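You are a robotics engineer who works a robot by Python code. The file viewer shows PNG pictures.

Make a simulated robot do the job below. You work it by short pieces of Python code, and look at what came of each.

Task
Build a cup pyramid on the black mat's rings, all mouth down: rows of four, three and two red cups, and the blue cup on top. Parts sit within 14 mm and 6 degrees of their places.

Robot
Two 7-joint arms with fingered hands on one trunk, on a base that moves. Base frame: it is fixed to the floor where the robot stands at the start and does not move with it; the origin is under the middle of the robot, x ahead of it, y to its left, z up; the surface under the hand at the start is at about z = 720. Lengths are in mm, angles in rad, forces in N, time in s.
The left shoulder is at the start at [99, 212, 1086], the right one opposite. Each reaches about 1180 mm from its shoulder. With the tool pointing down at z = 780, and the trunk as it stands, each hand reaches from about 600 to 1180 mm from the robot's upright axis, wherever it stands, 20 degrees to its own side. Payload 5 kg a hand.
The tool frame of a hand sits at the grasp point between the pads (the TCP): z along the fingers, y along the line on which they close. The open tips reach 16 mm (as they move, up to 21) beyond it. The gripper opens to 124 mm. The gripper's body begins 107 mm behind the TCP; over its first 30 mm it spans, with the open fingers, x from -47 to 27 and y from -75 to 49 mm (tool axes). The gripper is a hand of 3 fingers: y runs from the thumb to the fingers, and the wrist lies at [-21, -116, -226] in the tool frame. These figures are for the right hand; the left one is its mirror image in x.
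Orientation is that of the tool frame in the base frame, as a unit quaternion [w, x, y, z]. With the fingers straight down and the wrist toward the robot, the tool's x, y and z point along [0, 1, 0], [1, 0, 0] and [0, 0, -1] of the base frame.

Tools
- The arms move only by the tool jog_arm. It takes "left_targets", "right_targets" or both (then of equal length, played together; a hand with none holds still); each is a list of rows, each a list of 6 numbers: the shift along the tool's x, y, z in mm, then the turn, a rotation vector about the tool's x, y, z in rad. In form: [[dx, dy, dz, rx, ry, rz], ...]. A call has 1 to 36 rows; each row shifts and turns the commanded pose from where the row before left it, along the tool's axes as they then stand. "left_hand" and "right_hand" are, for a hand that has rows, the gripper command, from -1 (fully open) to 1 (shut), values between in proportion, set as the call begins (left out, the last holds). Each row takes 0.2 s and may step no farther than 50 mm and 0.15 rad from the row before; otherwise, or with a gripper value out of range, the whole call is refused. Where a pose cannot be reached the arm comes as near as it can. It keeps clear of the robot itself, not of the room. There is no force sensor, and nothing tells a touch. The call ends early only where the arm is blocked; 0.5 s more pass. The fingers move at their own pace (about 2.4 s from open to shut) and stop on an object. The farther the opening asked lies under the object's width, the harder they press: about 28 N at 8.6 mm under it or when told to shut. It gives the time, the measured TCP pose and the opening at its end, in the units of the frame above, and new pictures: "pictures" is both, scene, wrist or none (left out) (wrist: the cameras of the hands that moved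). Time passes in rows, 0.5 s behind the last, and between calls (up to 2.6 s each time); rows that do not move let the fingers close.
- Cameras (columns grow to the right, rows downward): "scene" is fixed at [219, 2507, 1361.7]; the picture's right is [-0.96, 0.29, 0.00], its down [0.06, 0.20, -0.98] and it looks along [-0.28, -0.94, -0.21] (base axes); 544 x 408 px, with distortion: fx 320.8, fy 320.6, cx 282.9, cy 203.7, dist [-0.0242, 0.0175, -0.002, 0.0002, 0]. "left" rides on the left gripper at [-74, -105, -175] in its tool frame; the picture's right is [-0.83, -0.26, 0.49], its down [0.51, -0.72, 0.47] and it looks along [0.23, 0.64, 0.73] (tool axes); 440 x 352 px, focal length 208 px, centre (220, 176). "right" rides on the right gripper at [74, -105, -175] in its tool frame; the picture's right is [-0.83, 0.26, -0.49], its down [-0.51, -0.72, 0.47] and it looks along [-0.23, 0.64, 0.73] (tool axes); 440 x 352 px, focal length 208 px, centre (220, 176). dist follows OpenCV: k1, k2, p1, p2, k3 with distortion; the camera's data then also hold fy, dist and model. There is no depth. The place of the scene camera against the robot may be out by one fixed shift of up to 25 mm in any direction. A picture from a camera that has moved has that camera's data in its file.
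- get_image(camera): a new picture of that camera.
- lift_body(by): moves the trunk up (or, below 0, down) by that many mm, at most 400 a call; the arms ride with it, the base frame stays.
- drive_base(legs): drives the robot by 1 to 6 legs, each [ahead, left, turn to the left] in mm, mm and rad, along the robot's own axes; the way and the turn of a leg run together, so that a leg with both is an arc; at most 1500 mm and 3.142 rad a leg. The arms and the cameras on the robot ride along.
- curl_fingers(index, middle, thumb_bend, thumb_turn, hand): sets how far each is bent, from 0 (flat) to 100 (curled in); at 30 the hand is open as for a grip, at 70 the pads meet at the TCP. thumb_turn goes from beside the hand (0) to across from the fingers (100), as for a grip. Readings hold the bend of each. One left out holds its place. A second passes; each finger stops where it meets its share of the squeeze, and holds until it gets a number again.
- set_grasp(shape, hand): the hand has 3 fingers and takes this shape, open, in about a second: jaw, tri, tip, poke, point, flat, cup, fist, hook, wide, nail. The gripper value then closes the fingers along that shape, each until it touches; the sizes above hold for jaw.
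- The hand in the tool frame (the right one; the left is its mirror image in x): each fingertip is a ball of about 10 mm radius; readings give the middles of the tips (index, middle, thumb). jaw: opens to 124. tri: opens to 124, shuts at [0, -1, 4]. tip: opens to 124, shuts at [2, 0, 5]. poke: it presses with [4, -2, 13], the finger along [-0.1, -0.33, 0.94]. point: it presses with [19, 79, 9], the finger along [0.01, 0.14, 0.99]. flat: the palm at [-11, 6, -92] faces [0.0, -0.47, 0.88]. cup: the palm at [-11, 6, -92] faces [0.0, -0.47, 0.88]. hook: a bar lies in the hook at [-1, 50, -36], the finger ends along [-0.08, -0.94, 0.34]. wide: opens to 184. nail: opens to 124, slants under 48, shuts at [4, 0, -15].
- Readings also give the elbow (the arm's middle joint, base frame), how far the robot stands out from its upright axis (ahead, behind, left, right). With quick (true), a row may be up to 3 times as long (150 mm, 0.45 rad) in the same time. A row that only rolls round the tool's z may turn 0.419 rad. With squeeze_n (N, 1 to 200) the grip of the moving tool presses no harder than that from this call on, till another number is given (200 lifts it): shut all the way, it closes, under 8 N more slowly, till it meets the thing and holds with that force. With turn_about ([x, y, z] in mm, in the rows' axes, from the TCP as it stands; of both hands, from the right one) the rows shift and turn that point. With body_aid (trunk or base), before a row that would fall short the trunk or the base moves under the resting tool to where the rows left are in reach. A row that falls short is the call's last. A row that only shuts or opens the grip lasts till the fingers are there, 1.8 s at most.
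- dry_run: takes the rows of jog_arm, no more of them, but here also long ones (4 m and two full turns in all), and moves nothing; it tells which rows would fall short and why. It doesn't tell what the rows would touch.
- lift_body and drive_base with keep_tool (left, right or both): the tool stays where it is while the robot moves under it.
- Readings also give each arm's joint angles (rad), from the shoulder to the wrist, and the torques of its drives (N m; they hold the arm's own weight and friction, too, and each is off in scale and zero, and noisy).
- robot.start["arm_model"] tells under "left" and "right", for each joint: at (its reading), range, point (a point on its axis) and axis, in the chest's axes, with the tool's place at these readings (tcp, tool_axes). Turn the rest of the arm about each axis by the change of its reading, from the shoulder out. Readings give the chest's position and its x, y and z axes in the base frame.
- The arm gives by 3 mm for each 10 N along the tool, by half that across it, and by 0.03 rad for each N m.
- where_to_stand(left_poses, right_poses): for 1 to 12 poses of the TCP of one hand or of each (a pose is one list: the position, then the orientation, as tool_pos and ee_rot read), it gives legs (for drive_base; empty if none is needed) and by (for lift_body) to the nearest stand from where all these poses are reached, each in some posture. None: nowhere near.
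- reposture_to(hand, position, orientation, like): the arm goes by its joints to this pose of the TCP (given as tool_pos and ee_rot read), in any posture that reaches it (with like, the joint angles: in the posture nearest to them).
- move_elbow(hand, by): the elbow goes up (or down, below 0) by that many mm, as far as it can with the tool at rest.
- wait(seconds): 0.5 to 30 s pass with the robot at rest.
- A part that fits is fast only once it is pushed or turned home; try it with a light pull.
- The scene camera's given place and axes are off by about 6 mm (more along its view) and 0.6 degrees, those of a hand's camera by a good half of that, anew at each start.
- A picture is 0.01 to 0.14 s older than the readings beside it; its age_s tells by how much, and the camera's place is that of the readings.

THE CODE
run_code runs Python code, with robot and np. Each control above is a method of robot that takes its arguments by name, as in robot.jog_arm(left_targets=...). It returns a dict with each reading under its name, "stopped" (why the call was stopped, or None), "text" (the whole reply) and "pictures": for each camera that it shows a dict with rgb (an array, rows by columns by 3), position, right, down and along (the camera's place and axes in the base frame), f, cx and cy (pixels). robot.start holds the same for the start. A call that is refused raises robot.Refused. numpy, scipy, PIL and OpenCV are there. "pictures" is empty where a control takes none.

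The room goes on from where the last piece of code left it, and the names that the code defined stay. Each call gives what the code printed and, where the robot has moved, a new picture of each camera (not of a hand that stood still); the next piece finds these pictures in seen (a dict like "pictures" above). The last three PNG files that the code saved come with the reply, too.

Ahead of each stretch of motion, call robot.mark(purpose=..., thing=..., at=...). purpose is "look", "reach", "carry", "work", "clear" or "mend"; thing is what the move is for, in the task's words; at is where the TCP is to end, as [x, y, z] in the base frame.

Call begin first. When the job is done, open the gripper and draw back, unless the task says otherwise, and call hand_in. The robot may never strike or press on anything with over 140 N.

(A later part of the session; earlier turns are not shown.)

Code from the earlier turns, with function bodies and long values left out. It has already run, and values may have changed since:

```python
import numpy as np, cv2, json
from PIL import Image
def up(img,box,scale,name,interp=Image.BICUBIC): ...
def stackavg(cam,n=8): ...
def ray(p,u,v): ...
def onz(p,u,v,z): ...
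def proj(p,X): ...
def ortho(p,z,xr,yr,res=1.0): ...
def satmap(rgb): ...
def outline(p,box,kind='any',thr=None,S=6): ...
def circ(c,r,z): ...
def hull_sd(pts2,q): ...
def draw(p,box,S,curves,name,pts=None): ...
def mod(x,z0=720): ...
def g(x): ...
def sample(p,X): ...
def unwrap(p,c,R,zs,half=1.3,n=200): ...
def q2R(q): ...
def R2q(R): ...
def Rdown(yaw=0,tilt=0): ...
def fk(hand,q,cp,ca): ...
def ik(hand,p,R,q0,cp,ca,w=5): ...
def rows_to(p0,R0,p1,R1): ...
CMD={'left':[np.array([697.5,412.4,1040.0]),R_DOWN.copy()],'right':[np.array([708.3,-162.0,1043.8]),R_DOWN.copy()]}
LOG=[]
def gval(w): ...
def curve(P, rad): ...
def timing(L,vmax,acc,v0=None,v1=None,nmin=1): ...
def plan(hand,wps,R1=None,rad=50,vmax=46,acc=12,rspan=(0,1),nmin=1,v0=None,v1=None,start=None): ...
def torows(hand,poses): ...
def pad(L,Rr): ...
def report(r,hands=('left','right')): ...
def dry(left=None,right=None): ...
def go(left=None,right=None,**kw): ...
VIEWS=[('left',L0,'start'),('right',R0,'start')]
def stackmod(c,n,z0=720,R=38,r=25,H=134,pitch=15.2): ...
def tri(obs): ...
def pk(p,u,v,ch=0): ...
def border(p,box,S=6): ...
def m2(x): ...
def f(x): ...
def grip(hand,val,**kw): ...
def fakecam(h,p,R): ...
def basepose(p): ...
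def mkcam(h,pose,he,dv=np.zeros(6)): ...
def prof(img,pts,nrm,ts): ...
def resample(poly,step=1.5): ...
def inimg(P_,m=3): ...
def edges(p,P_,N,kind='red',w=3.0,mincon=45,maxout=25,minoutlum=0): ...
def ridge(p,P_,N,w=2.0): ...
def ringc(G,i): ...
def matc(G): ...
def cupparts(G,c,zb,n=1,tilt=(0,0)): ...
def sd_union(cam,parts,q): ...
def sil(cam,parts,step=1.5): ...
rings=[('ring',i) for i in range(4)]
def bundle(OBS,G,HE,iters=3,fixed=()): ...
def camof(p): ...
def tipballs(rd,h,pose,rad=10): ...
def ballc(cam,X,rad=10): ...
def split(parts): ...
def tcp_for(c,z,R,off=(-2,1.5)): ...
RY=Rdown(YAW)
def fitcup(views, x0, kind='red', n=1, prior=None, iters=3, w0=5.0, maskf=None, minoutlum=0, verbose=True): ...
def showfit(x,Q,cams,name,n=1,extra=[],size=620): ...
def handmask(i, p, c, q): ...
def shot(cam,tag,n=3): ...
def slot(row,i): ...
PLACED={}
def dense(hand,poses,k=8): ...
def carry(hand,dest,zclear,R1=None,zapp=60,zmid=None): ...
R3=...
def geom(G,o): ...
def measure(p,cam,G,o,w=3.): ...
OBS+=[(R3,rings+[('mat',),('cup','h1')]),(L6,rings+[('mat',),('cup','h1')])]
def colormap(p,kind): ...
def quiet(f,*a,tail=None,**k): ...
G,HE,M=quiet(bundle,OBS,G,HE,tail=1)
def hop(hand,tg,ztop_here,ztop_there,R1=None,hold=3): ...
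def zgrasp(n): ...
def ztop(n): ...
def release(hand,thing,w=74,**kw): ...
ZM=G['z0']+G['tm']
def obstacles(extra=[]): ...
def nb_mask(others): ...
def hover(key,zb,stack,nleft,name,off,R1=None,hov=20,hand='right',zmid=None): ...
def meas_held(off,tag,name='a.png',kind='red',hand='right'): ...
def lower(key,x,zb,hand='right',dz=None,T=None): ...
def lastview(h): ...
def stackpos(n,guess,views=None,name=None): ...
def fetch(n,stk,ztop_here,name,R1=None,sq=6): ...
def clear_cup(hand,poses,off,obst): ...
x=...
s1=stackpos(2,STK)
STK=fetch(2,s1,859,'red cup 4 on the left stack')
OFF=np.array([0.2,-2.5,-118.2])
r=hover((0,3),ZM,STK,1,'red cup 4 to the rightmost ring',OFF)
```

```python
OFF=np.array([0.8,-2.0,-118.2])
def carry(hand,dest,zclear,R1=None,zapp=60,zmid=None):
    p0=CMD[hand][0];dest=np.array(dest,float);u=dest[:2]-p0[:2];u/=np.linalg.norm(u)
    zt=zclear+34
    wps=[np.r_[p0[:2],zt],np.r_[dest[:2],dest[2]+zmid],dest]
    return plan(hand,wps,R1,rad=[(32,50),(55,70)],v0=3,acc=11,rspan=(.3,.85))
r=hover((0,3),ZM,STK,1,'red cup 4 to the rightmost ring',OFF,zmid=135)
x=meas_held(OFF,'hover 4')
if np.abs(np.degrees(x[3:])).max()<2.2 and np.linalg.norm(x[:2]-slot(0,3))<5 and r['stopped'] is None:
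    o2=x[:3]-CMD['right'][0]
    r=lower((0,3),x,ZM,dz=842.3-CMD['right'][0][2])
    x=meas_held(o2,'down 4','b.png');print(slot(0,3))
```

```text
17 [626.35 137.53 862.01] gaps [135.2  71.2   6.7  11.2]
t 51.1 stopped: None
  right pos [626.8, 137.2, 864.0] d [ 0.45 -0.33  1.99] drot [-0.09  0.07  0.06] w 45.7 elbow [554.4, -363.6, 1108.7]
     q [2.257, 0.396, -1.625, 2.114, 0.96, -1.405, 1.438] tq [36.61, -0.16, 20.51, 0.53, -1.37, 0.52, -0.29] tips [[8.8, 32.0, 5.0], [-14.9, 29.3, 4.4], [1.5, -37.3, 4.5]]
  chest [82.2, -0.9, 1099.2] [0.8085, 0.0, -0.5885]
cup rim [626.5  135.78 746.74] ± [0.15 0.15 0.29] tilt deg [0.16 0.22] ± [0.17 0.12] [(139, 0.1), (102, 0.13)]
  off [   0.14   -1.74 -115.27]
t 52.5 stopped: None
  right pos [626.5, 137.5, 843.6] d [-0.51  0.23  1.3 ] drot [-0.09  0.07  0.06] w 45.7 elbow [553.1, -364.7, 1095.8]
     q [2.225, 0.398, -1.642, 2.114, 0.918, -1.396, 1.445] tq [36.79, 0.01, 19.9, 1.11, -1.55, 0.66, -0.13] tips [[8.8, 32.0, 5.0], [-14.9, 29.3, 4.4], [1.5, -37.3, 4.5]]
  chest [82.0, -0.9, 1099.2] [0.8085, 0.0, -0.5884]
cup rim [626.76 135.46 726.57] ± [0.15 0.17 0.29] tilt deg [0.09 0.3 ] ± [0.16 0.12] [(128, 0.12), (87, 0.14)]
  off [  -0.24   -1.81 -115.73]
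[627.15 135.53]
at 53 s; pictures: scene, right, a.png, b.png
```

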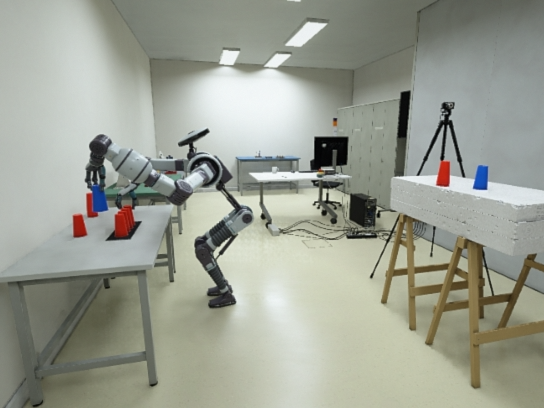

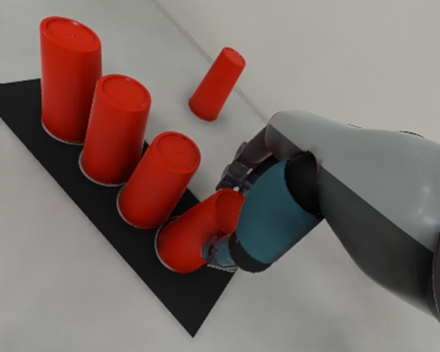

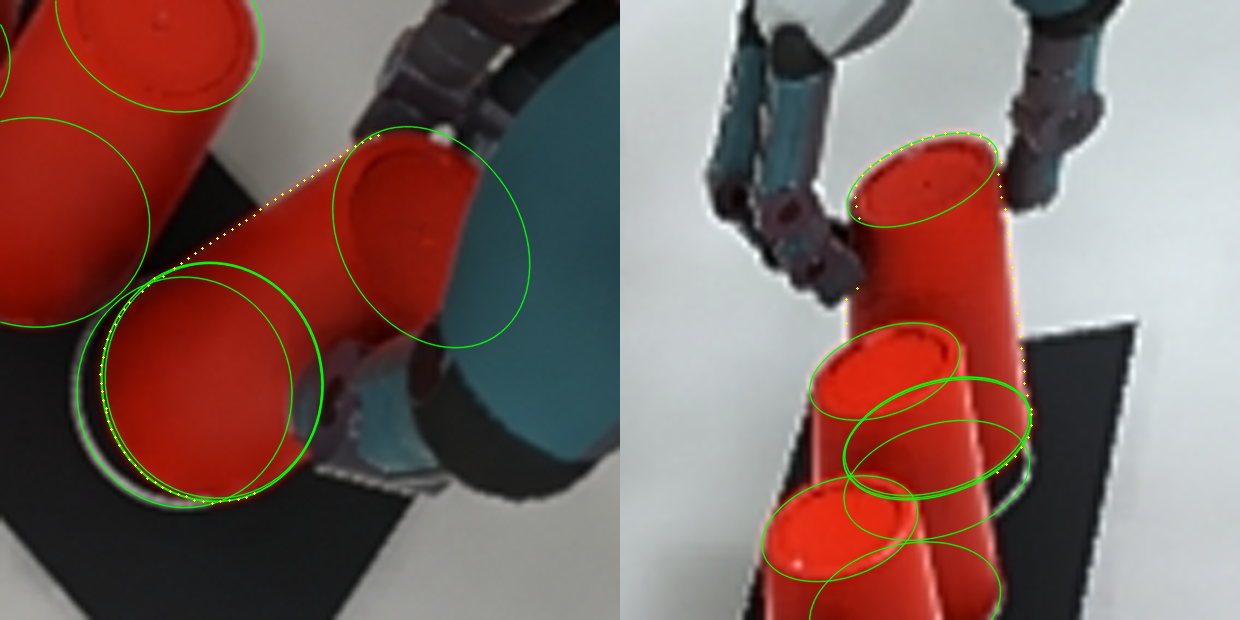

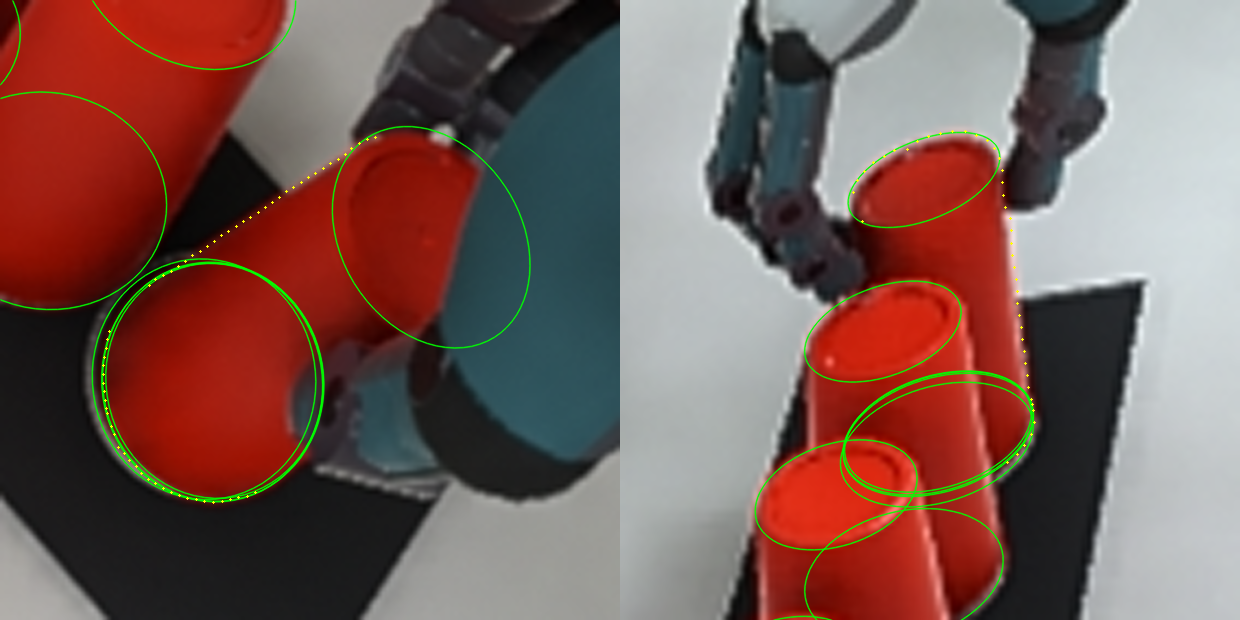

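```python
r=go(right=[(CMD['right'][0]-[0,0,2.2],CMD['right'][1])])
D4=shot('right','down 4b');D4L=shot('left','down 4b')
PLACED[(0,3)]=np.r_[x[:2],ZM]
s1=stackpos(1,STK);assert np.linalg.norm(s1-STK)<5
STK=fetch(1,s1,859,'red cup 5, the last of the left stack')
Lr=shot('left','row 1 done');Rr_=shot('right','row 1 done')
c=camof(Lr);draw(c,(270,40,410,200),6,sum([split(cupparts(G,v[:2],v[2])) for v in PLACED.values()],[]),'a.png');
```

```text
t 52.9 stopped: None
  right pos [627.0, 138.0, 841.7] d [-0.01  0.73  1.6 ] drot [-0.09  0.07  0.06] w 45.7 elbow [557.9, -363.8, 1097.9]
     q [2.224, 0.396, -1.642, 2.112, 0.916, -1.396, 1.445] tq [35.68, -1.45, 20.27, 0.62, -1.29, 0.31, -0.33] tips [[8.8, 32.0, 5.0], [-14.9, 29.3, 4.4], [-0.2, -36.9, 3.9]]
  chest [82.0, -0.9, 1099.2] [0.8086, 0.0, -0.5884]
cup rim [881.57 308.65 720.72] ± [0.42 0.43 0.01] tilt deg [ 0. -0.] ± [0.01 0.01] [(118, 0.17)]
t 57.6 stopped: None
  right pos [879.8, 311.3, 838.9] d [-0.15  1.11  0.07] drot [-0.09  0.07  0.06] w 74.1 elbow [575.3, -140.3, 1078.2]
     q [2.185, -0.073, -1.6, 1.096, 1.059, -1.121, 0.948] tq [45.69, -0.37, 18.34, 0.83, -0.95, 1.04, -0.23] tips [[9.3, 46.3, 4.9], [-16.8, 46.2, 4.6], [0.3, -47.9, 4.3]]
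  chest [81.9, 0.4, 1098.7] [0.8079, 0.0, -0.5894]
cup rim [881.57 308.65 720.72] ± [30.   30.    0.01] tilt deg [0. 0.] ± [0.01 0.01] []
t 60.7 stopped: None
  right pos [879.7, 310.9, 838.4] d [-0.25  0.71 -0.43] drot [-0.09  0.07  0.06] w 0.0 elbow [571.4, -143.3, 1076.0]
     q [2.185, -0.072, -1.6, 1.098, 1.058, -1.121, 0.948] tq [45.97, -1.5, 17.85, 0.43, -0.83, 0.83, -0.16] tips [[9.5, 5.1, 5.4], [-15.0, 4.7, 3.7], [0.0, -9.9, 3.2]]
  chest [81.9, 0.3, 1098.6] [0.8079, 0.0, -0.5894]
at 61 s; pictures: scene, right, c.png, a.png
```

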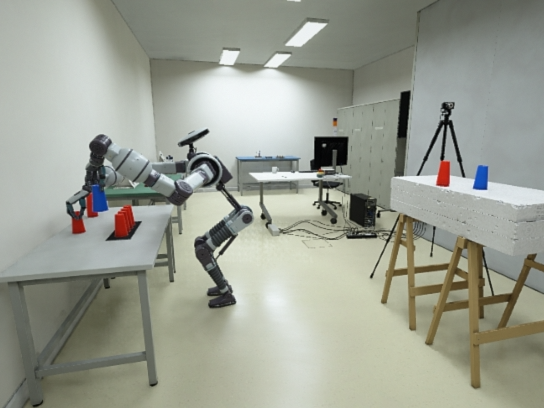

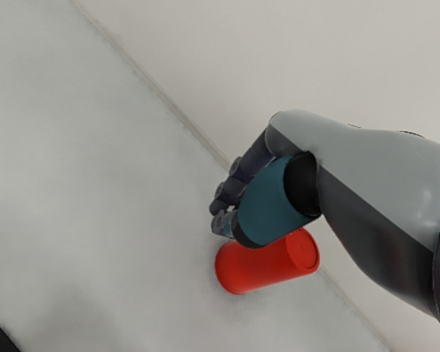

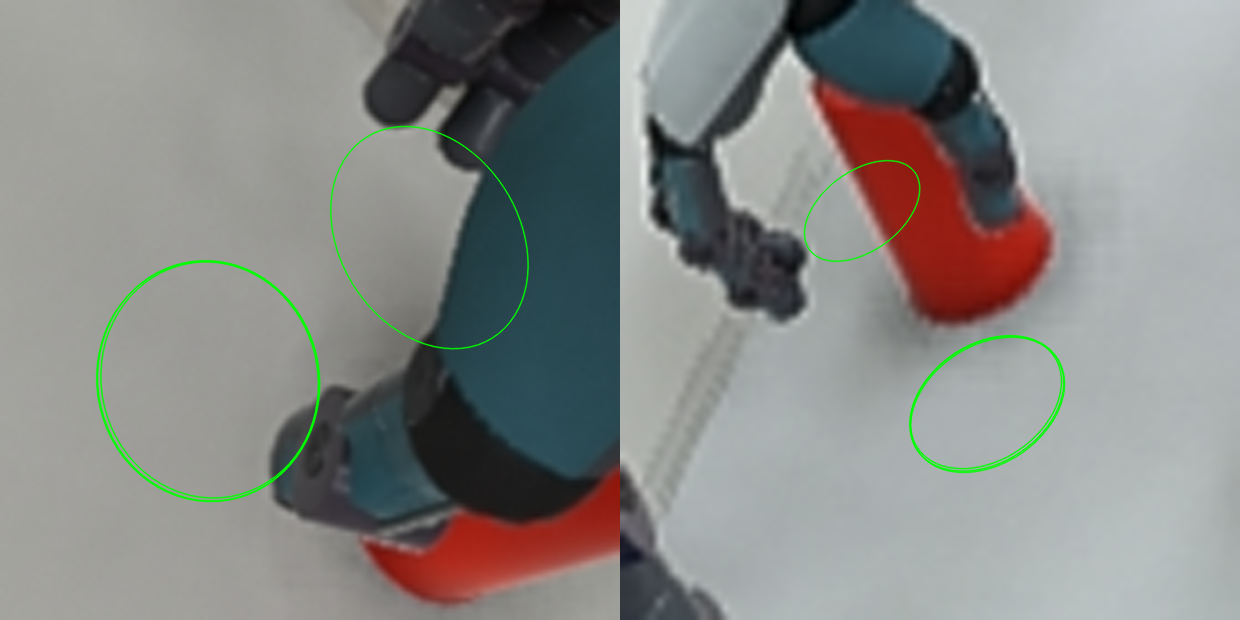

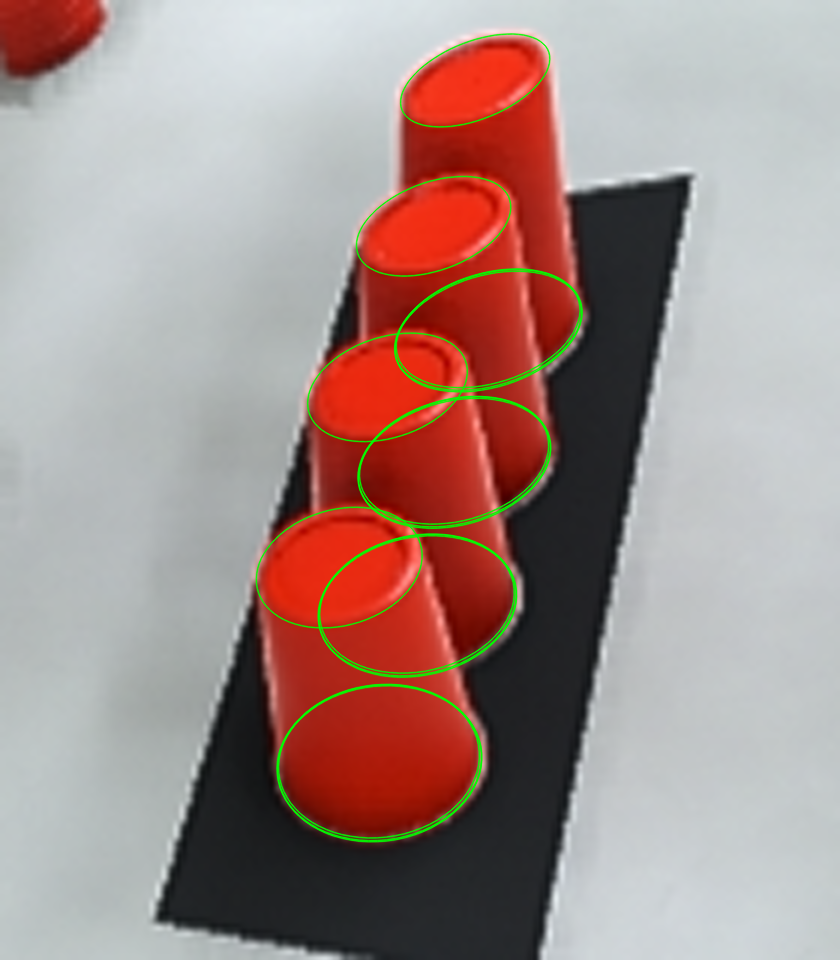

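```python
Image.fromarray(np.hstack([cv2.resize(p['rgb'][0:200,180:420],None,fx=2.5,fy=2.5,interpolation=cv2.INTER_CUBIC) for p in (D4L,Lr)])).save('a.png')
cR_=camof(Rr_);cL_=camof(Lr)
X=onz(cR_,305,252,G['z0']+G['H']);print(X)
x5,Q,cams=fitcup([Rr_,Lr],np.r_[X[:2],G['z0'],0,0],prior=[30,30,3,.1,.1],minoutlum=100,w0=6,iters=4);showfit(x5,Q,cams,'b.png')
xc=fitcup([Lr],np.r_[G['cx'],G['cy'],G['z0'],0,0],n=4,prior=[30,30,.01,.0001,.0001],minoutlum=100,w0=4)
Sn=shot('scene','now');up(Sn['rgb'],(50,160,170,260),8,'c.png',Image.LANCZOS)
print(LOG[-2]['text'])
```

```text
[911.84 221.02 855.61]
cup rim [913.6  226.11 721.53] ± [0.34 0.39 1.13] tilt deg [ 0.15 -0.18] ± [0.54 0.45] [(192, 0.1), (79, 0.49)]
cup rim [ 934.54 -204.34  720.42] ± [0.42 0.79 0.01] tilt deg [-0. -0.] ± [0.01 0.01] [(70, 0.1)]
time: 57.6
left_tool_pos: [671.2, 640.7, 1063.2]
left_ee_rot: [0.0, 0.936, 0.353, 0.0]
left_width: 38.4
left_shape: jaw
left_bend: [60.0, 60.0, 57.0, 100.0]
left_fingertips: [[-9.2, 23.6, 4.9], [16.6, 24.0, 5.4], [0.2, -35.8, 3.2]]
left_joint angles: [1.646, 1.218, -0.276, 1.349, 1.686, -1.82, -0.74]
left_joint torques: [25.9, 20.16, 15.82, 5.39, 0.74, 0.91, 0.61]
left_elbow: [265.2, 655.4, 1026.2]
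right_tool_pos: [879.8, 311.3, 838.9]
right_ee_rot: [0.0, 0.573, 0.82, -0.001]
right_width: 74.1
right_shape: jaw
right_bend: [46.0, 46.0, 46.0, 100.0]
right_fingertips: [[9.3, 46.3, 4.9], [-16.8, 46.2, 4.6], [0.3, -47.9, 4.3]]
right_joint angles: [2.185, -0.073, -1.6, 1.096, 1.059, -1.121, 0.948]
right_joint torques: [45.69, -0.37, 18.34, 0.83, -0.95, 1.04, -0.23]
right_elbow: [575.3, -140.3, 1078.2]
right joints allow a turn about the tool's z of: [1.047, -1.396]
trunk travel left (down, up): [-275.0, 288.0]
robot x, y, heading: [2.6, 2.0, 0.004]
stands out: [971.0, 297.0, 829.0, 282.0]
chest position: [81.9, 0.4, 1098.7]
chest axes: [[0.8079, 0.0, -0.5894], [0.0, 1.0, 0.0], [0.5894, 0.0001, 0.8079]]
at 61 s; pictures: a.png, b.png, c.png
```

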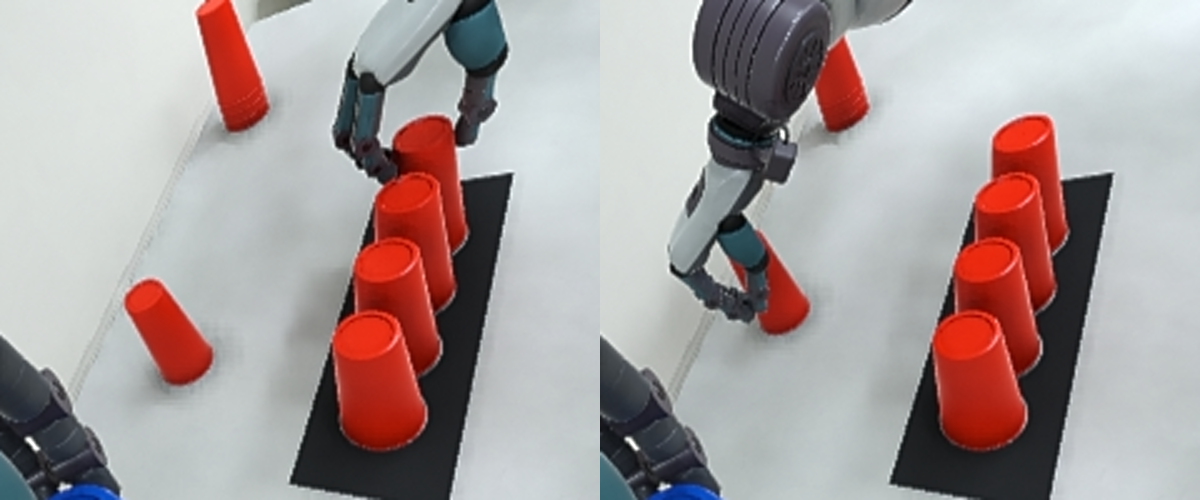

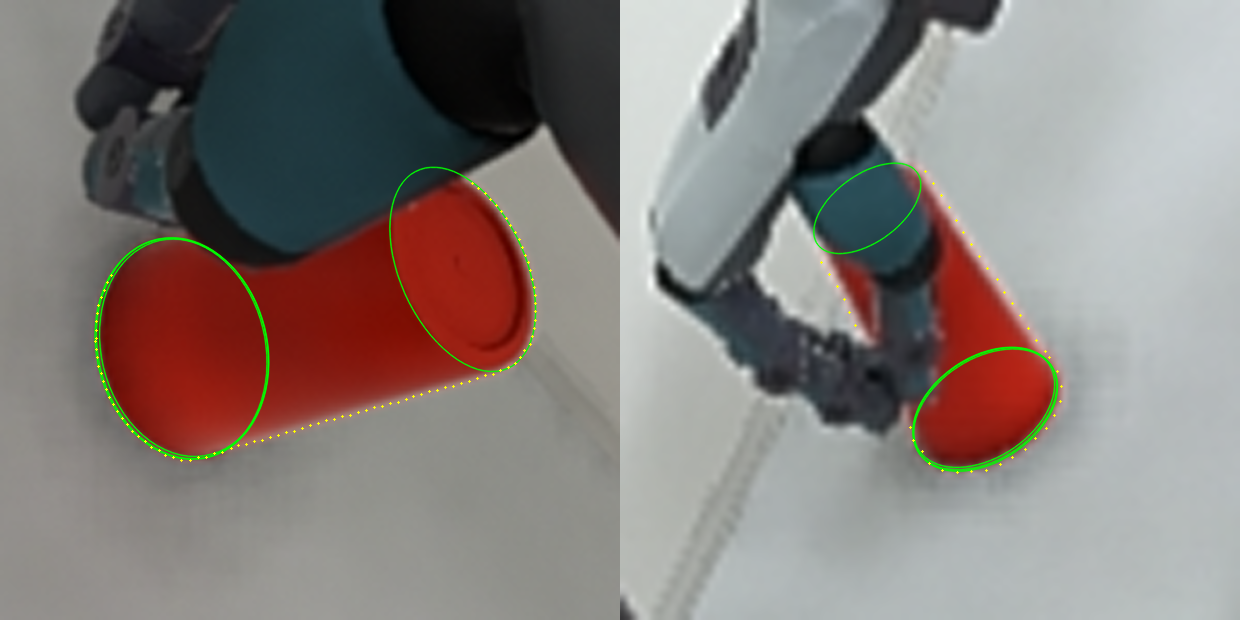

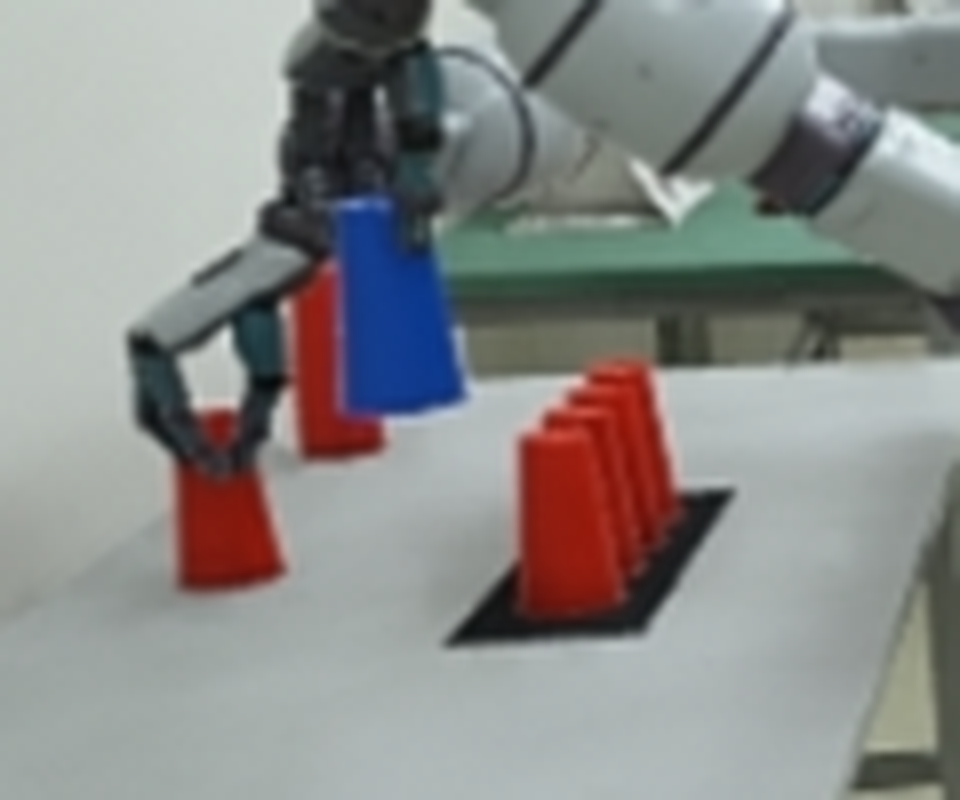

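```python
for r_ in LOG: print(r_['time'],r_['left_width'],r_['left_bend'],r_['left_fingertips'],'|',r_['right_width'],r_['right_bend'])
ims=[]
for h,p,t in VIEWS:
    if h=='left' and t in('parked','down 1','down 2','down 3','down 4b','row 1 done'):
        im=cv2.resize(p['rgb'][170:290,180:300],None,fx=3.5,fy=3.5,interpolation=cv2.INTER_CUBIC).copy()
        cv2.putText(im,t,(5,20),0,.6,(0,255,0),1);ims.append(im)
        b=colormap(p,'blue')[170:290,180:300]>60;yy,xx=np.nonzero(b);print(t,p['read']['time'],b.sum(),xx.mean(),yy.mean(),xx.max(),yy.max(),yy.min())
Image.fromarray(np.vstack([np.hstack(ims[:3]),np.hstack(ims[3:6])])).save('a.png')
```

```text
2.3 86.2 [42.0, 42.0, 43.0, 99.0] [[-7.9, 52.7, 5.1], [14.5, 53.2, 5.5], [-0.6, -55.1, 2.7]] | 123.5 [30.0, 30.0, 30.0, 97.0]
3.6 86.2 [42.0, 42.0, 43.0, 99.0] [[-7.9, 52.7, 5.1], [14.5, 53.2, 5.5], [-0.6, -55.1, 2.7]] | 123.5 [30.0, 30.0, 30.0, 97.0]
5.9 46.2 [57.0, 57.0, 53.0, 100.0] [[-9.1, 29.5, 5.5], [15.1, 28.5, 5.1], [0.2, -39.8, 3.9]] | 123.5 [30.0, 30.0, 30.0, 97.0]
7.1 41.8 [59.0, 59.0, 56.0, 100.0] [[-7.7, 25.8, 4.5], [15.6, 26.4, 5.0], [0.1, -39.1, 4.0]] | 123.5 [30.0, 30.0, 30.0, 97.0]
11.4 41.8 [59.0, 59.0, 56.0, 100.0] [[-7.7, 25.8, 4.5], [15.6, 26.4, 5.0], [0.1, -39.1, 4.0]] | 85.1 [43.0, 43.0, 42.0, 99.0]
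12.7 41.8 [59.0, 59.0, 56.0, 100.0] [[-7.7, 25.8, 4.5], [15.6, 26.4, 5.0], [0.1, -39.1, 4.0]] | 72.0 [47.0, 47.0, 46.0, 99.0]
14.2 41.8 [59.0, 59.0, 56.0, 100.0] [[-7.7, 25.8, 4.5], [15.6, 26.4, 5.0], [0.1, -39.1, 4.0]] | 47.9 [56.0, 56.0, 54.0, 100.0]
17.6 41.0 [58.0, 59.0, 56.0, 100.0] [[-9.1, 27.4, 4.5], [15.6, 26.4, 5.0], [-1.5, -38.2, 3.0]] | 46.2 [56.0, 56.0, 55.0, 100.0]
18.8 41.0 [58.0, 59.0, 56.0, 100.0] [[-9.1, 27.4, 4.5], [15.6, 27.0, 4.9], [0.5, -37.7, 2.5]] | 46.0 [56.0, 56.0, 55.0, 100.0]
23.3 40.4 [59.0, 59.0, 56.0, 100.0] [[-9.1, 27.4, 4.5], [16.2, 25.8, 5.0], [-0.3, -37.4, 3.3]] | 74.5 [46.0, 46.0, 46.0, 100.0]
25.4 40.0 [59.0, 59.0, 55.0, 100.0] [[-9.1, 27.4, 4.5], [15.9, 26.5, 5.8], [-0.3, -37.4, 3.3]] | 44.9 [56.0, 56.0, 54.0, 100.0]
28.8 37.6 [59.0, 60.0, 57.0, 100.0] [[-7.5, 25.9, 4.5], [16.6, 24.0, 5.4], [-0.4, -35.6, 2.5]] | 40.3 [58.0, 57.0, 55.0, 100.0]
29.8 37.6 [59.0, 60.0, 57.0, 100.0] [[-7.5, 25.9, 4.5], [16.6, 24.0, 5.4], [-0.4, -35.6, 2.5]] | 40.3 [58.0, 57.0, 55.0, 100.0]
34.5 38.3 [60.0, 60.0, 57.0, 100.0] [[-9.2, 23.6, 4.9], [16.6, 24.0, 5.4], [-0.4, -35.6, 2.5]] | 75.0 [46.0, 46.0, 46.0, 100.0]
36.2 37.8 [60.0, 60.0, 56.0, 100.0] [[-9.2, 23.6, 4.9], [16.6, 24.0, 5.4], [0.5, -36.1, 4.0]] | 46.3 [55.0, 56.0, 54.0, 100.0]
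39.6 39.0 [60.0, 60.0, 57.0, 100.0] [[-9.2, 23.6, 4.9], [16.6, 24.0, 5.4], [0.6, -36.5, 3.5]] | 45.8 [56.0, 57.0, 54.0, 100.0]
40.8 39.0 [60.0, 60.0, 57.0, 100.0] [[-9.2, 23.6, 4.9], [16.6, 24.0, 5.4], [0.6, -36.5, 3.5]] | 45.8 [56.0, 57.0, 54.0, 100.0]
45.3 38.5 [60.0, 60.0, 57.0, 100.0] [[-9.2, 23.6, 4.9], [16.6, 24.0, 5.4], [1.3, -37.2, 3.5]] | 75.1 [46.0, 46.0, 46.0, 100.0]
47.1 38.5 [60.0, 60.0, 57.0, 100.0] [[-9.2, 23.6, 4.9], [16.6, 24.0, 5.4], [1.3, -37.2, 3.5]] | 47.3 [56.0, 57.0, 54.0, 100.0]
51.1 38.5 [60.0, 60.0, 57.0, 100.0] [[-9.2, 23.6, 4.9], [16.6, 24.0, 5.4], [1.3, -37.2, 3.5]] | 45.7 [55.0, 57.0, 55.0, 100.0]
52.5 38.5 [60.0, 60.0, 57.0, 100.0] [[-9.2, 23.6, 4.9], [16.6, 24.0, 5.4], [1.3, -37.2, 3.5]] | 45.7 [55.0, 57.0, 55.0, 100.0]
52.9 38.5 [60.0, 60.0, 57.0, 100.0] [[-9.2, 23.6, 4.9], [16.6, 24.0, 5.4], [1.3, -37.2, 3.5]] | 45.7 [55.0, 57.0, 55.0, 100.0]
57.6 38.4 [60.0, 60.0, 57.0, 100.0] [[-9.2, 23.6, 4.9], [16.6, 24.0, 5.4], [0.2, -35.8, 3.2]] | 74.1 [46.0, 46.0, 46.0, 100.0]
60.7 38.4 [60.0, 60.0, 57.0, 100.0] [[-9.2, 23.6, 4.9], [16.6, 24.0, 5.4], [0.2, -35.8, 3.2]] | 0.0 [71.0, 71.0, 71.0, 100.0]
parked 11.4 4153 62.03780399711052 62.76426679508789 105 106 17
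down 1 18.8 4306 60.516256386437526 61.9526242452392 105 107 14
down 2 29.8 4195 62.09368295589988 64.36090584028605 105 109 17
down 3 40.8 4232 62.01677693761815 64.03000945179583 105 108 16
down 4b 52.9 4215 61.91435349940688 63.90344009489917 105 108 15
row 1 done 60.7 4247 61.800094184129975 63.866493995761715 105 108 15
at 61 s; pictures: a.png
```

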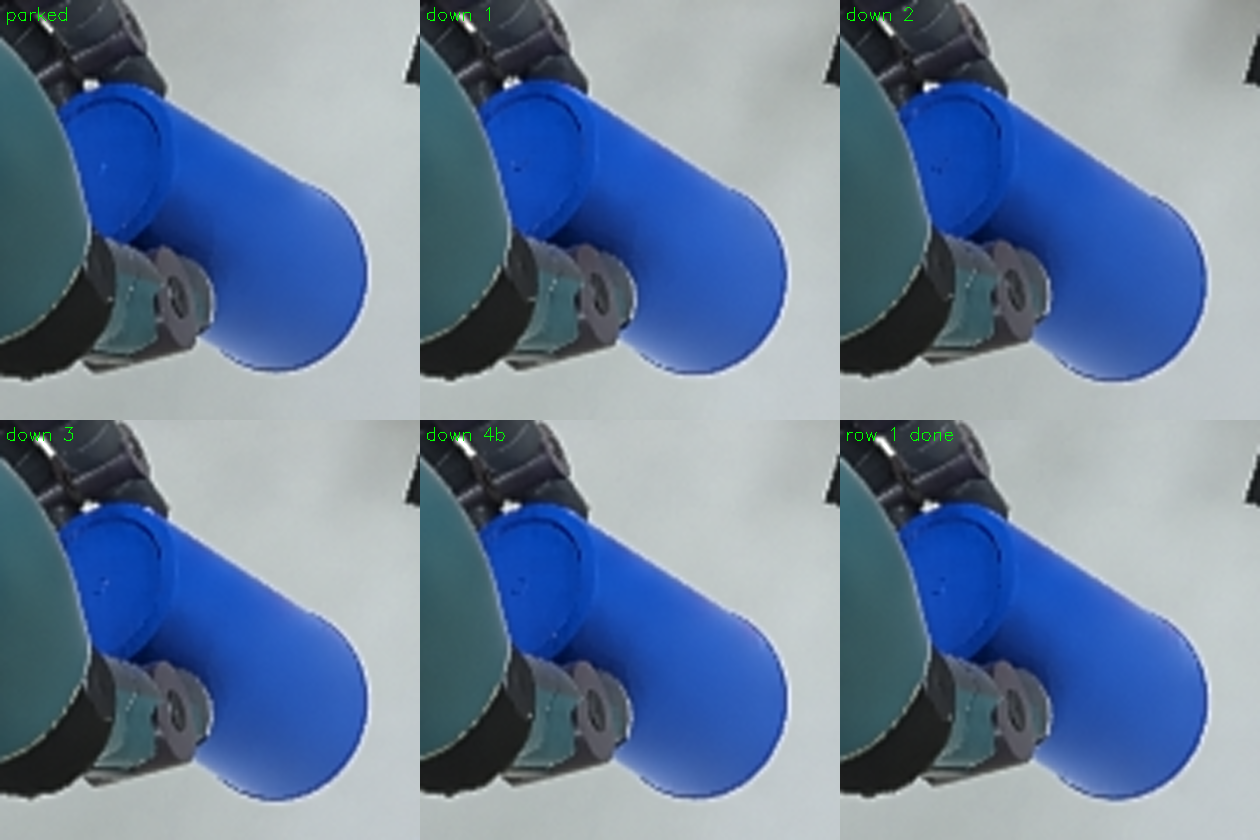

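```python
def stackpos(n,guess,views=None,name=None):
    views=views or [lastview('left')]
    x,Q,cams=fitcup(views,np.r_[guess,G['z0']+.3,0,0],n=n,prior=[30,30,.01,.0001,.0001],minoutlum=100,w0=4,maskf=(handmask if len(views)>1 else None))
    if name: showfit(x,Q,cams,name,n=n)
    assert max(len(q) for q in Q)>45,'cup not seen where expected'
    return x[:2]
STK=stackpos(1,x5[:2],[Rr_],None)
tg=tcp_for(STK,zgrasp(1),RY,(-2,1.0));p0=CMD['right'][0]
pR=plan('right',[np.r_[p0[:2],912],np.r_[tg[:2],912],tg],rad=[(28,35),(35,28)],vmax=24,acc=8,v1=3)
print(len(pR),tg,np.array([p for p,_ in pR]))
assert 'every row' in dry(right=pR)
robot.mark(purpose='mend',thing='red cup 5, which had shifted on the table',at=[float(v) for v in tg])
r=go(right=pR,right_hand=gval(76))
a=shot('right','cup 5');b=shot('left','cup 5')
s2=stackpos(1,STK,[a,b],'c.png')
assert np.linalg.norm(s2-STK)<3.5 and r['stopped'] is None
r=grip('right',1,squeeze_n=6);STK=s2
```

```text
cup rim [914.25 225.44 720.72] ± [0.15 0.14 0.01] tilt deg [ 0. -0.] ± [0.01 0.01] [(191, 0.17)]
12 [912.62 226.98 838.83] [[879.95 310.19 845.89]
 [879.95 310.19 859.71]
 [879.95 310.19 880.02]
 [881.76 305.58 901.07]
 [888.71 287.88 911.15]
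 [896.75 267.39 912.  ]
 [904.78 246.93 910.67]
 [911.33 230.25 898.94]
 [912.62 226.98 877.46]
 [912.62 226.98 857.87]
 [912.62 226.98 844.97]
 [912.62 226.98 838.83]]
every row is in reach
right fingertips at the last pose, as now bent (base frame): [[914.0, 237.0, 834.0], [922.0, 215.0, 835.0], [904.0, 224.0, 836.0]]
t 63.6 stopped: None
  right pos [913.7, 227.3, 839.0] d [1.08 0.32 0.17] drot [-0.09  0.07  0.06] w 76.1 elbow [578.4, -209.5, 1077.6]
     q [2.183, 0.068, -1.593, 1.166, 1.086, -1.089, 0.874] tq [47.25, 0.36, 19.75, 0.67, -1.07, 1.0, -0.07] tips [[9.6, 47.5, 4.5], [-15.7, 47.4, 4.7], [0.3, -49.1, 4.3]]
  chest [82.0, 0.4, 1098.6] [0.8078, -0.0001, -0.5895]
cup rim [913.18 225.38 720.72] ± [0.11 0.09 0.01] tilt deg [-0. -0.] ± [0.01 0.01] [(121, 0.12), (109, 0.21)]
t 65.3 stopped: None
  right pos [912.8, 227.7, 839.9] d [0.18 0.72 1.07] drot [-0.09  0.07  0.06] w 46.7 elbow [578.4, -209.5, 1077.6]
     q [2.185, 0.068, -1.593, 1.166, 1.086, -1.091, 0.874] tq [47.48, -0.59, 19.06, 1.1, -0.74, 1.12, -0.17] tips [[9.0, 31.2, 4.3], [-15.3, 31.8, 5.2], [0.1, -37.8, 3.2]]
  chest [81.8, 0.3, 1098.6] [0.8079, 0.0, -0.5894]
at 65 s; pictures: scene, right, c.png
```

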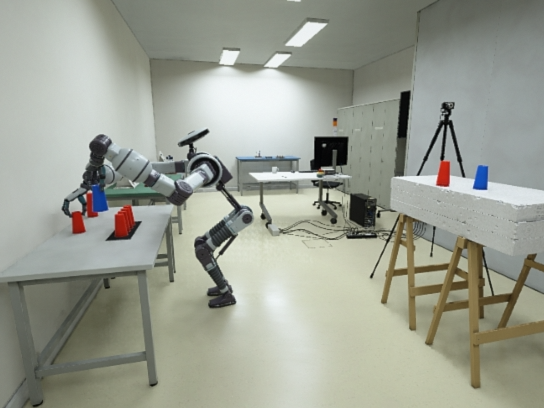

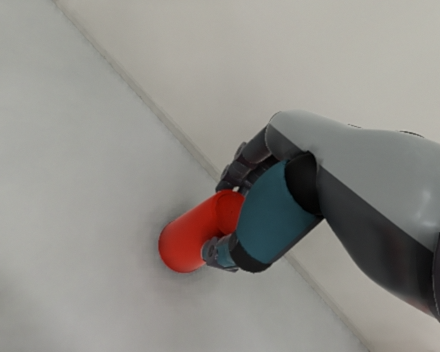

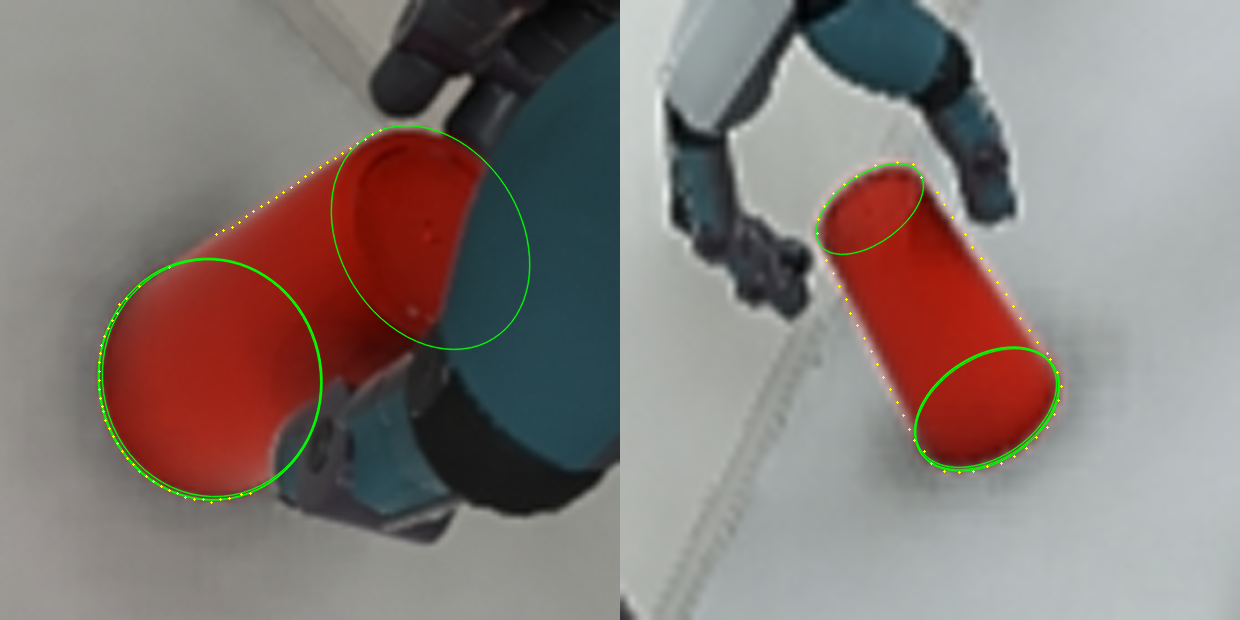

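```python
_geom2=geom
def geom(G,o):
    if o[0]=='cups':
        return sum([cupparts(G,(G['p%d%dx'%k],G['p%d%dy'%k]),G['z0']+G['tm']+k[0]*G['H']) for k in o[1]],[])
    return _geom2(G,o)
for k,v in PLACED.items(): G['p%d%dx'%k]=v[0];G['p%d%dy'%k]=v[1]
def V(h,tag): return [p for hh,p,t in VIEWS if hh==h and t==tag][-1]
_measure=measure
def measure(p,cam,G,o,w=3.):
    q=_measure(p,cam,G,o,min(w,3.))
    if o[0]=='cups' and p['hand']=='right' and len(q): q=q[handmask(0,p,cam,q)]
    return q
row1=[(0,i) for i in range(4)]
G.update(dx=913.6,dy=225.6)
OBS2=[OBS[0],OBS[1],OBS[2],OBS[3],OBS[4],(R3,rings+[('mat',)]),(V('right','down 2'),[('mat',),('ring',2),('ring',3),('cups',row1[:2])]),(V('right','down 3'),[('mat',),('ring',3),('cups',row1[:3])]),(D4,[('mat',),('cups',row1)]),(V('left','cup 5'),[('mat',),('cups',row1),('stack','c',4)]),(Rr_,[('stack','d',1)])]
G,HE,M=bundle(OBS2,G,HE,iters=2,fixed=[k for k in G if k.startswith('h1')])
c=camof(D4);draw(c,(0,0,260,352),3,split(geom(G,('cups',row1))),'a.png',np.vstack(M[8]));
```

```text
left ('ring', 0) 84 mean 0.01 sd 0.11
   left ('ring', 1) 79 mean 0.05 sd 0.10
   left ('ring', 2) 69 mean 0.06 sd 0.12
   left ('ring', 3) 10 mean 0.02 sd 0.07
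   left ('mat',) 269 mean -0.06 sd 0.13
   left ('stack', 'a', 6) 132 mean 0.04 sd 0.27
   left ('stack', 'a', 6) 134 mean -0.12 sd 0.28
   left ('ring', 0) 54 mean -0.02 sd 0.16
   left ('ring', 1) 37 mean -0.02 sd 0.12
   left ('ring', 2) 35 mean -0.03 sd 0.12
   left ('ring', 3) 40 mean 0.00 sd 0.15
   left ('mat',) 254 mean -0.06 sd 0.24
   left ('stack', 'b', 5) 103 mean 0.15 sd 0.16
   left ('stack', 'c', 4) 76 mean 0.22 sd 0.14
   right ('mat',) 73 mean -0.02 sd 0.08
   right ('stack', 'c', 4) 79 mean 0.02 sd 0.16
   right ('stack', 'a', 6) 41 mean -0.01 sd 0.20
   right ('stack', 'b', 5) 131 mean -0.06 sd 0.17
   right ('mat',) 22 mean -0.04 sd 0.11
   right ('ring', 0) 45 mean -0.04 sd 0.08
   right ('ring', 1) 68 mean -0.02 sd 0.11
   right ('ring', 2) 64 mean 0.03 sd 0.12
   right ('ring', 3) 21 mean 0.02 sd 0.06
   right ('mat',) 253 mean 0.07 sd 0.23
   right ('mat',) 263 mean 0.00 sd 0.18
   right ('ring', 2) 65 mean -0.04 sd 0.10
   right ('ring', 3) 72 mean 0.04 sd 0.11
   right ('cups', [(0, 0), (0, 1)]) 239 mean -0.07 sd 0.27
   right ('mat',) 281 mean 0.04 sd 0.14
   right ('ring', 3) 79 mean -0.04 sd 0.16
   right ('cups', [(0, 0), (0, 1), (0, 2)]) 374 mean -0.03 sd 0.56
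   right ('mat',) 256 mean -0.00 sd 0.08
   right ('cups', [(0, 0), (0, 1), (0, 2), (0, 3)]) 496 mean -0.03 sd 0.30
   left ('mat',) 223 mean -0.03 sd 0.28
   left ('cups', [(0, 0), (0, 1), (0, 2), (0, 3)]) 212 mean 0.11 sd 0.22
   left ('stack', 'c', 4) 65 mean 0.22 sd 0.13
   right ('stack', 'd', 1) 105 mean 0.06 sd 0.19
{'z0': '720.82±1.59', 'tm': '2.83±0.47', 'mx': '632.06±0.81', 'my': '256.44±0.84', 'myaw': '-0.04±0.00', 'rp': '79.05±0.10', 'rr': '38.84±0.05', 'ml': '419.02±0.49', 'mw': '139.68±0.20', 'R': '38.37±0.11', 'Rw': '37.61±0.12', 'r': '25.61±0.09', 'H': '135.05±0.29', 'pitch': '15.39±0.11', 'ax': '887.58±0.87', 'ay': '309.34±0.81', 'bx': '887.11±0.83', 'by': '309.10±0.91', 'cx': '935.93±1.17', 'cy': '-205.74±1.18', 'p00x': '636.43±0.79', 'p00y': '376.39±0.82', 'p01x': '634.06±0.81', 'p01y': '295.22±0.84', 'p02x': '629.95±0.85', 'p02y': '215.69±0.89', 'p03x': '627.61±0.90', 'p03y': '135.47±0.96', 'dx': '914.11±1.14', 'dy': '225.17±1.18'} -0.03890779721190587
{'left': array([-0.64, -0.83,  0.35, -0.12,  0.24, -0.07,  0.  ]), 'right': array([-0.99, -3.02, -0.06,  0.12,  0.37,  0.07, -0.25])} [0.93 0.88 1.51 0.08 0.07 0.08 0.23 0.93 0.93 1.48 0.08 0.05 0.07 0.2 ]
[[ 0.49  0.17 -0.05  0.01 -0.05  0.06]
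 [-0.18 -0.26  0.73 -0.01  0.06 -0.  ]
 [-0.18  0.53 -0.35  0.   -0.02 -0.05]
 [ 0.23  0.22 -0.1   0.04 -0.01  0.05]
 [-0.2  -0.03  0.14 -0.02  0.03  0.01]
 [ 0.63  0.41 -0.79  0.03 -0.06 -0.01]
 [ 0.18 -0.48  0.6   0.02  0.01 -0.04]
 [-1.02 -0.05  0.14  0.04  0.04 -0.03]
 [ 0.08 -0.29  0.85 -0.06 -0.03  0.02]
 [-0.03 -0.23 -0.36 -0.   -0.02 -0.01]
 [-0.    0.   -0.84 -0.02  0.01  0.  ]]
at 65 s; pictures: a.png
```

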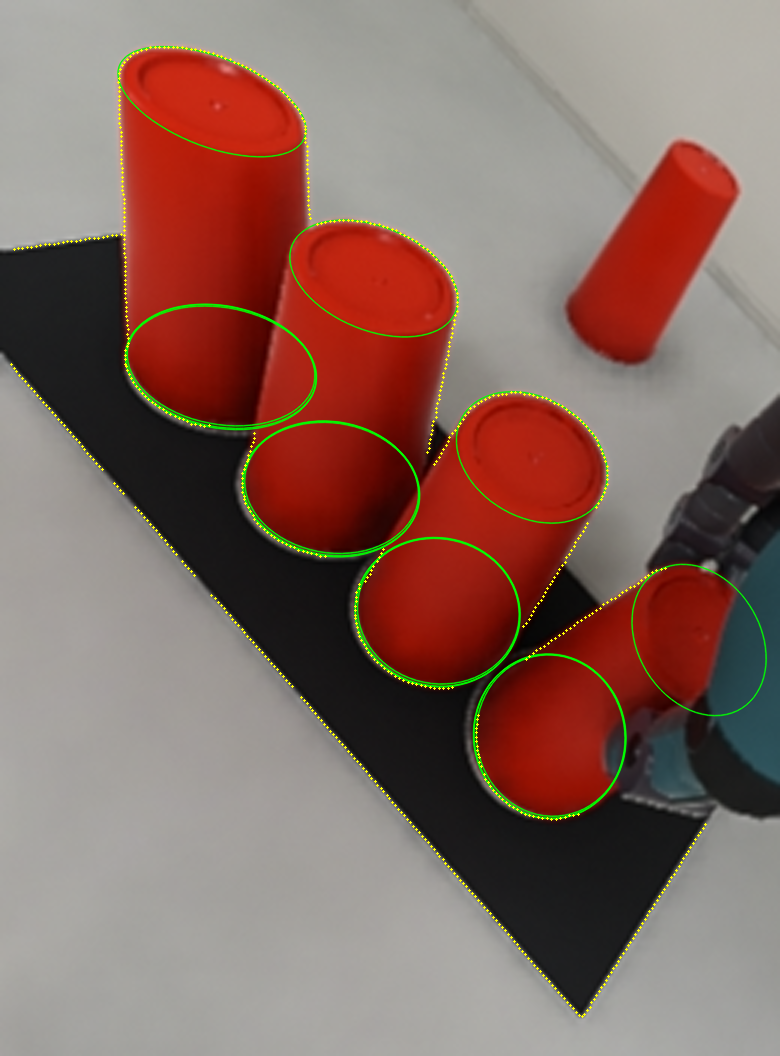

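```python
ZM=G['z0']+G['tm']
for k in row1: PLACED[k]=np.array([G['p%d%dx'%k],G['p%d%dy'%k],ZM])
def zrow(n): return ZM+n*G['H']
def hover2(key,name,off,wps_fn,R1=None,hov=18,hand='right',extra=[],rad=None,rspan=(.25,.85),run=True,**kw):
    T=slot(*key);dest=np.r_[T-off[:2],zrow(key[0])+hov-off[2]]
    pR=plan(hand,wps_fn(CMD[hand][0],dest),R1,rad=rad,v0=3,acc=11,rspan=rspan)
    cl=clear_cup(hand,pR,off,obstacles(extra))
    print(len(pR),dest,'gaps',np.array(cl))
    assert min(cl)>4
    t=quiet(dry,**{hand:pR});assert 'every row' in t,t
    if not run: return pR
    robot.mark(purpose='carry',thing=name,at=[float(v) for v in dest-[0,0,hov]])
    return go(**{hand:pR},**kw)
OFF=np.array([0.0,-2.2,-118.0])
r=hover2((1,0),'red cup 5 to the left of row two',OFF,lambda p,d:[p+[0,0,110],d+[0,0,42],d],rad=[(80,90),(70,30)])
x=meas_held(OFF,'hover 5');print(slot(1,0))
```

```text
13 [635.2  339.08 994.71] gaps [ 18.   18.   60.1 131.1]
t 68.4 stopped: None
  right pos [634.8, 341.1, 994.0] d [-0.4   2.02 -0.71] drot [0.   0.   0.06] w 46.1 elbow [563.0, -160.1, 1195.0]
     q [2.421, -0.033, -1.497, 1.674, 1.164, -1.485, 1.384] tq [38.22, 3.38, 21.26, -2.35, -1.42, 0.55, -0.15] tips [[7.0, 30.0, 4.6], [-16.3, 30.0, 4.0], [-0.1, -37.1, 4.1]]
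  chest [81.7, 0.2, 1098.3] [0.8078, 0.0, -0.5894]
cup rim [635.49 335.43 875.36] ± [0.3  0.25 0.2 ] tilt deg [0.05 0.76] ± [0.26 0.15] [(53, 0.11), (100, 0.13)]
  off [   0.3    -3.65 -119.35]
[635.2  336.88]
at 68 s; pictures: scene, right, a.png
```

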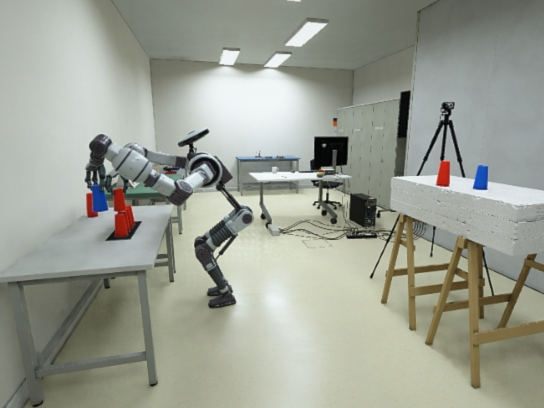

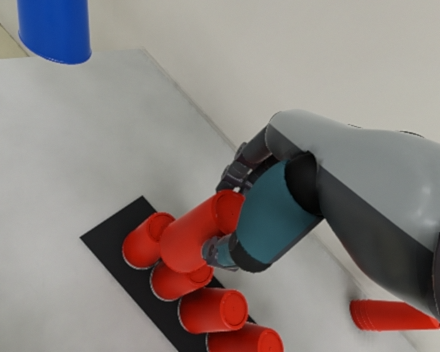

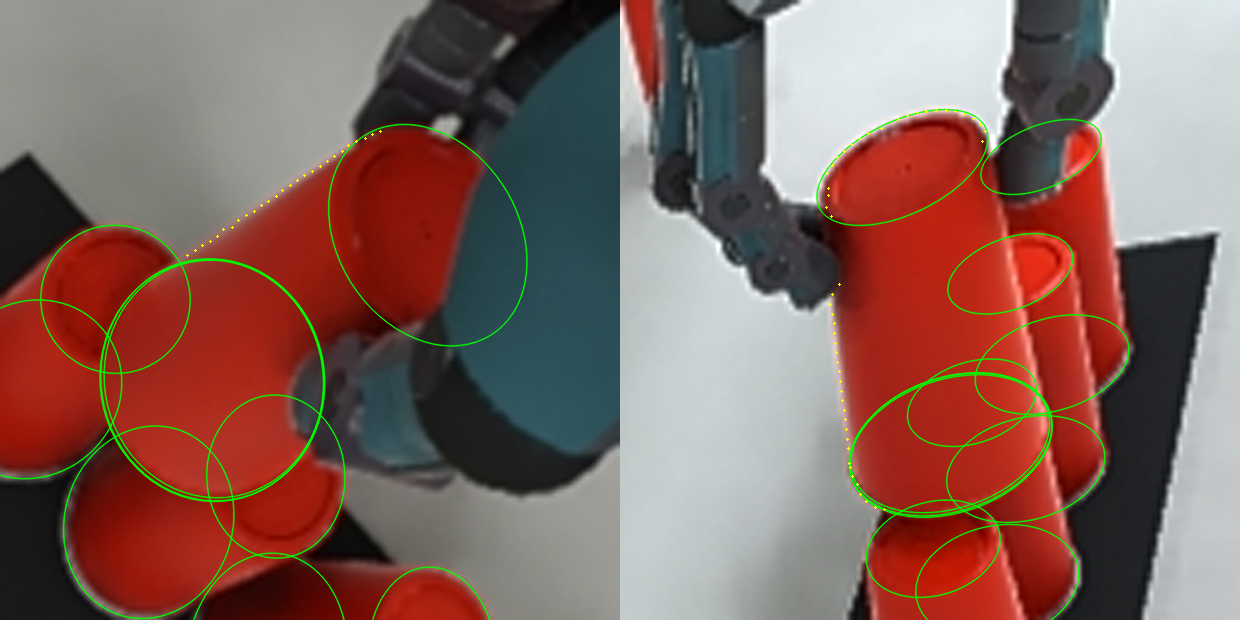

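```python
o2=x[:3]-CMD['right'][0]
r=lower((1,0),x,zrow(1),dz=977.4-CMD['right'][0][2],T=np.array([635.2,336.4]))
x=meas_held(o2,'down 5','b.png')
def sidebyside(ps,box,S,name):
    x0,y0,x1,y1=box
    Image.fromarray(np.hstack([cv2.resize(p['rgb'][y0:y1,x0:x1],None,fx=S,fy=S,interpolation=cv2.INTER_CUBIC) for p in ps])).save(name)
sidebyside([V('left','hover 5'),V('left','down 5')],(280,40,370,190),6,'a.png')
```

```text
t 69.5 stopped: None
  right pos [632.9, 340.1, 977.2] d [-2.    0.05 -0.2 ] drot [0.   0.   0.06] w 45.6 elbow [567.9, -160.1, 1187.2]
     q [2.412, -0.031, -1.522, 1.686, 1.15, -1.468, 1.403] tq [35.92, 3.69, 20.36, -1.68, -1.18, 0.17, -0.18] tips [[8.6, 31.1, 5.2], [-15.4, 31.2, 4.2], [-0.4, -37.5, 3.5]]
  chest [82.6, 1.0, 1098.7] [0.8076, 0.0001, -0.5898]
cup rim [633.27 337.19 859.73] ± [0.28 0.29 0.21] tilt deg [0.17 0.09] ± [0.23 0.17] [(48, 0.15), (88, 0.08)]
  off [  -1.63   -2.86 -117.67]
at 69 s; pictures: scene, right, b.png, a.png
```

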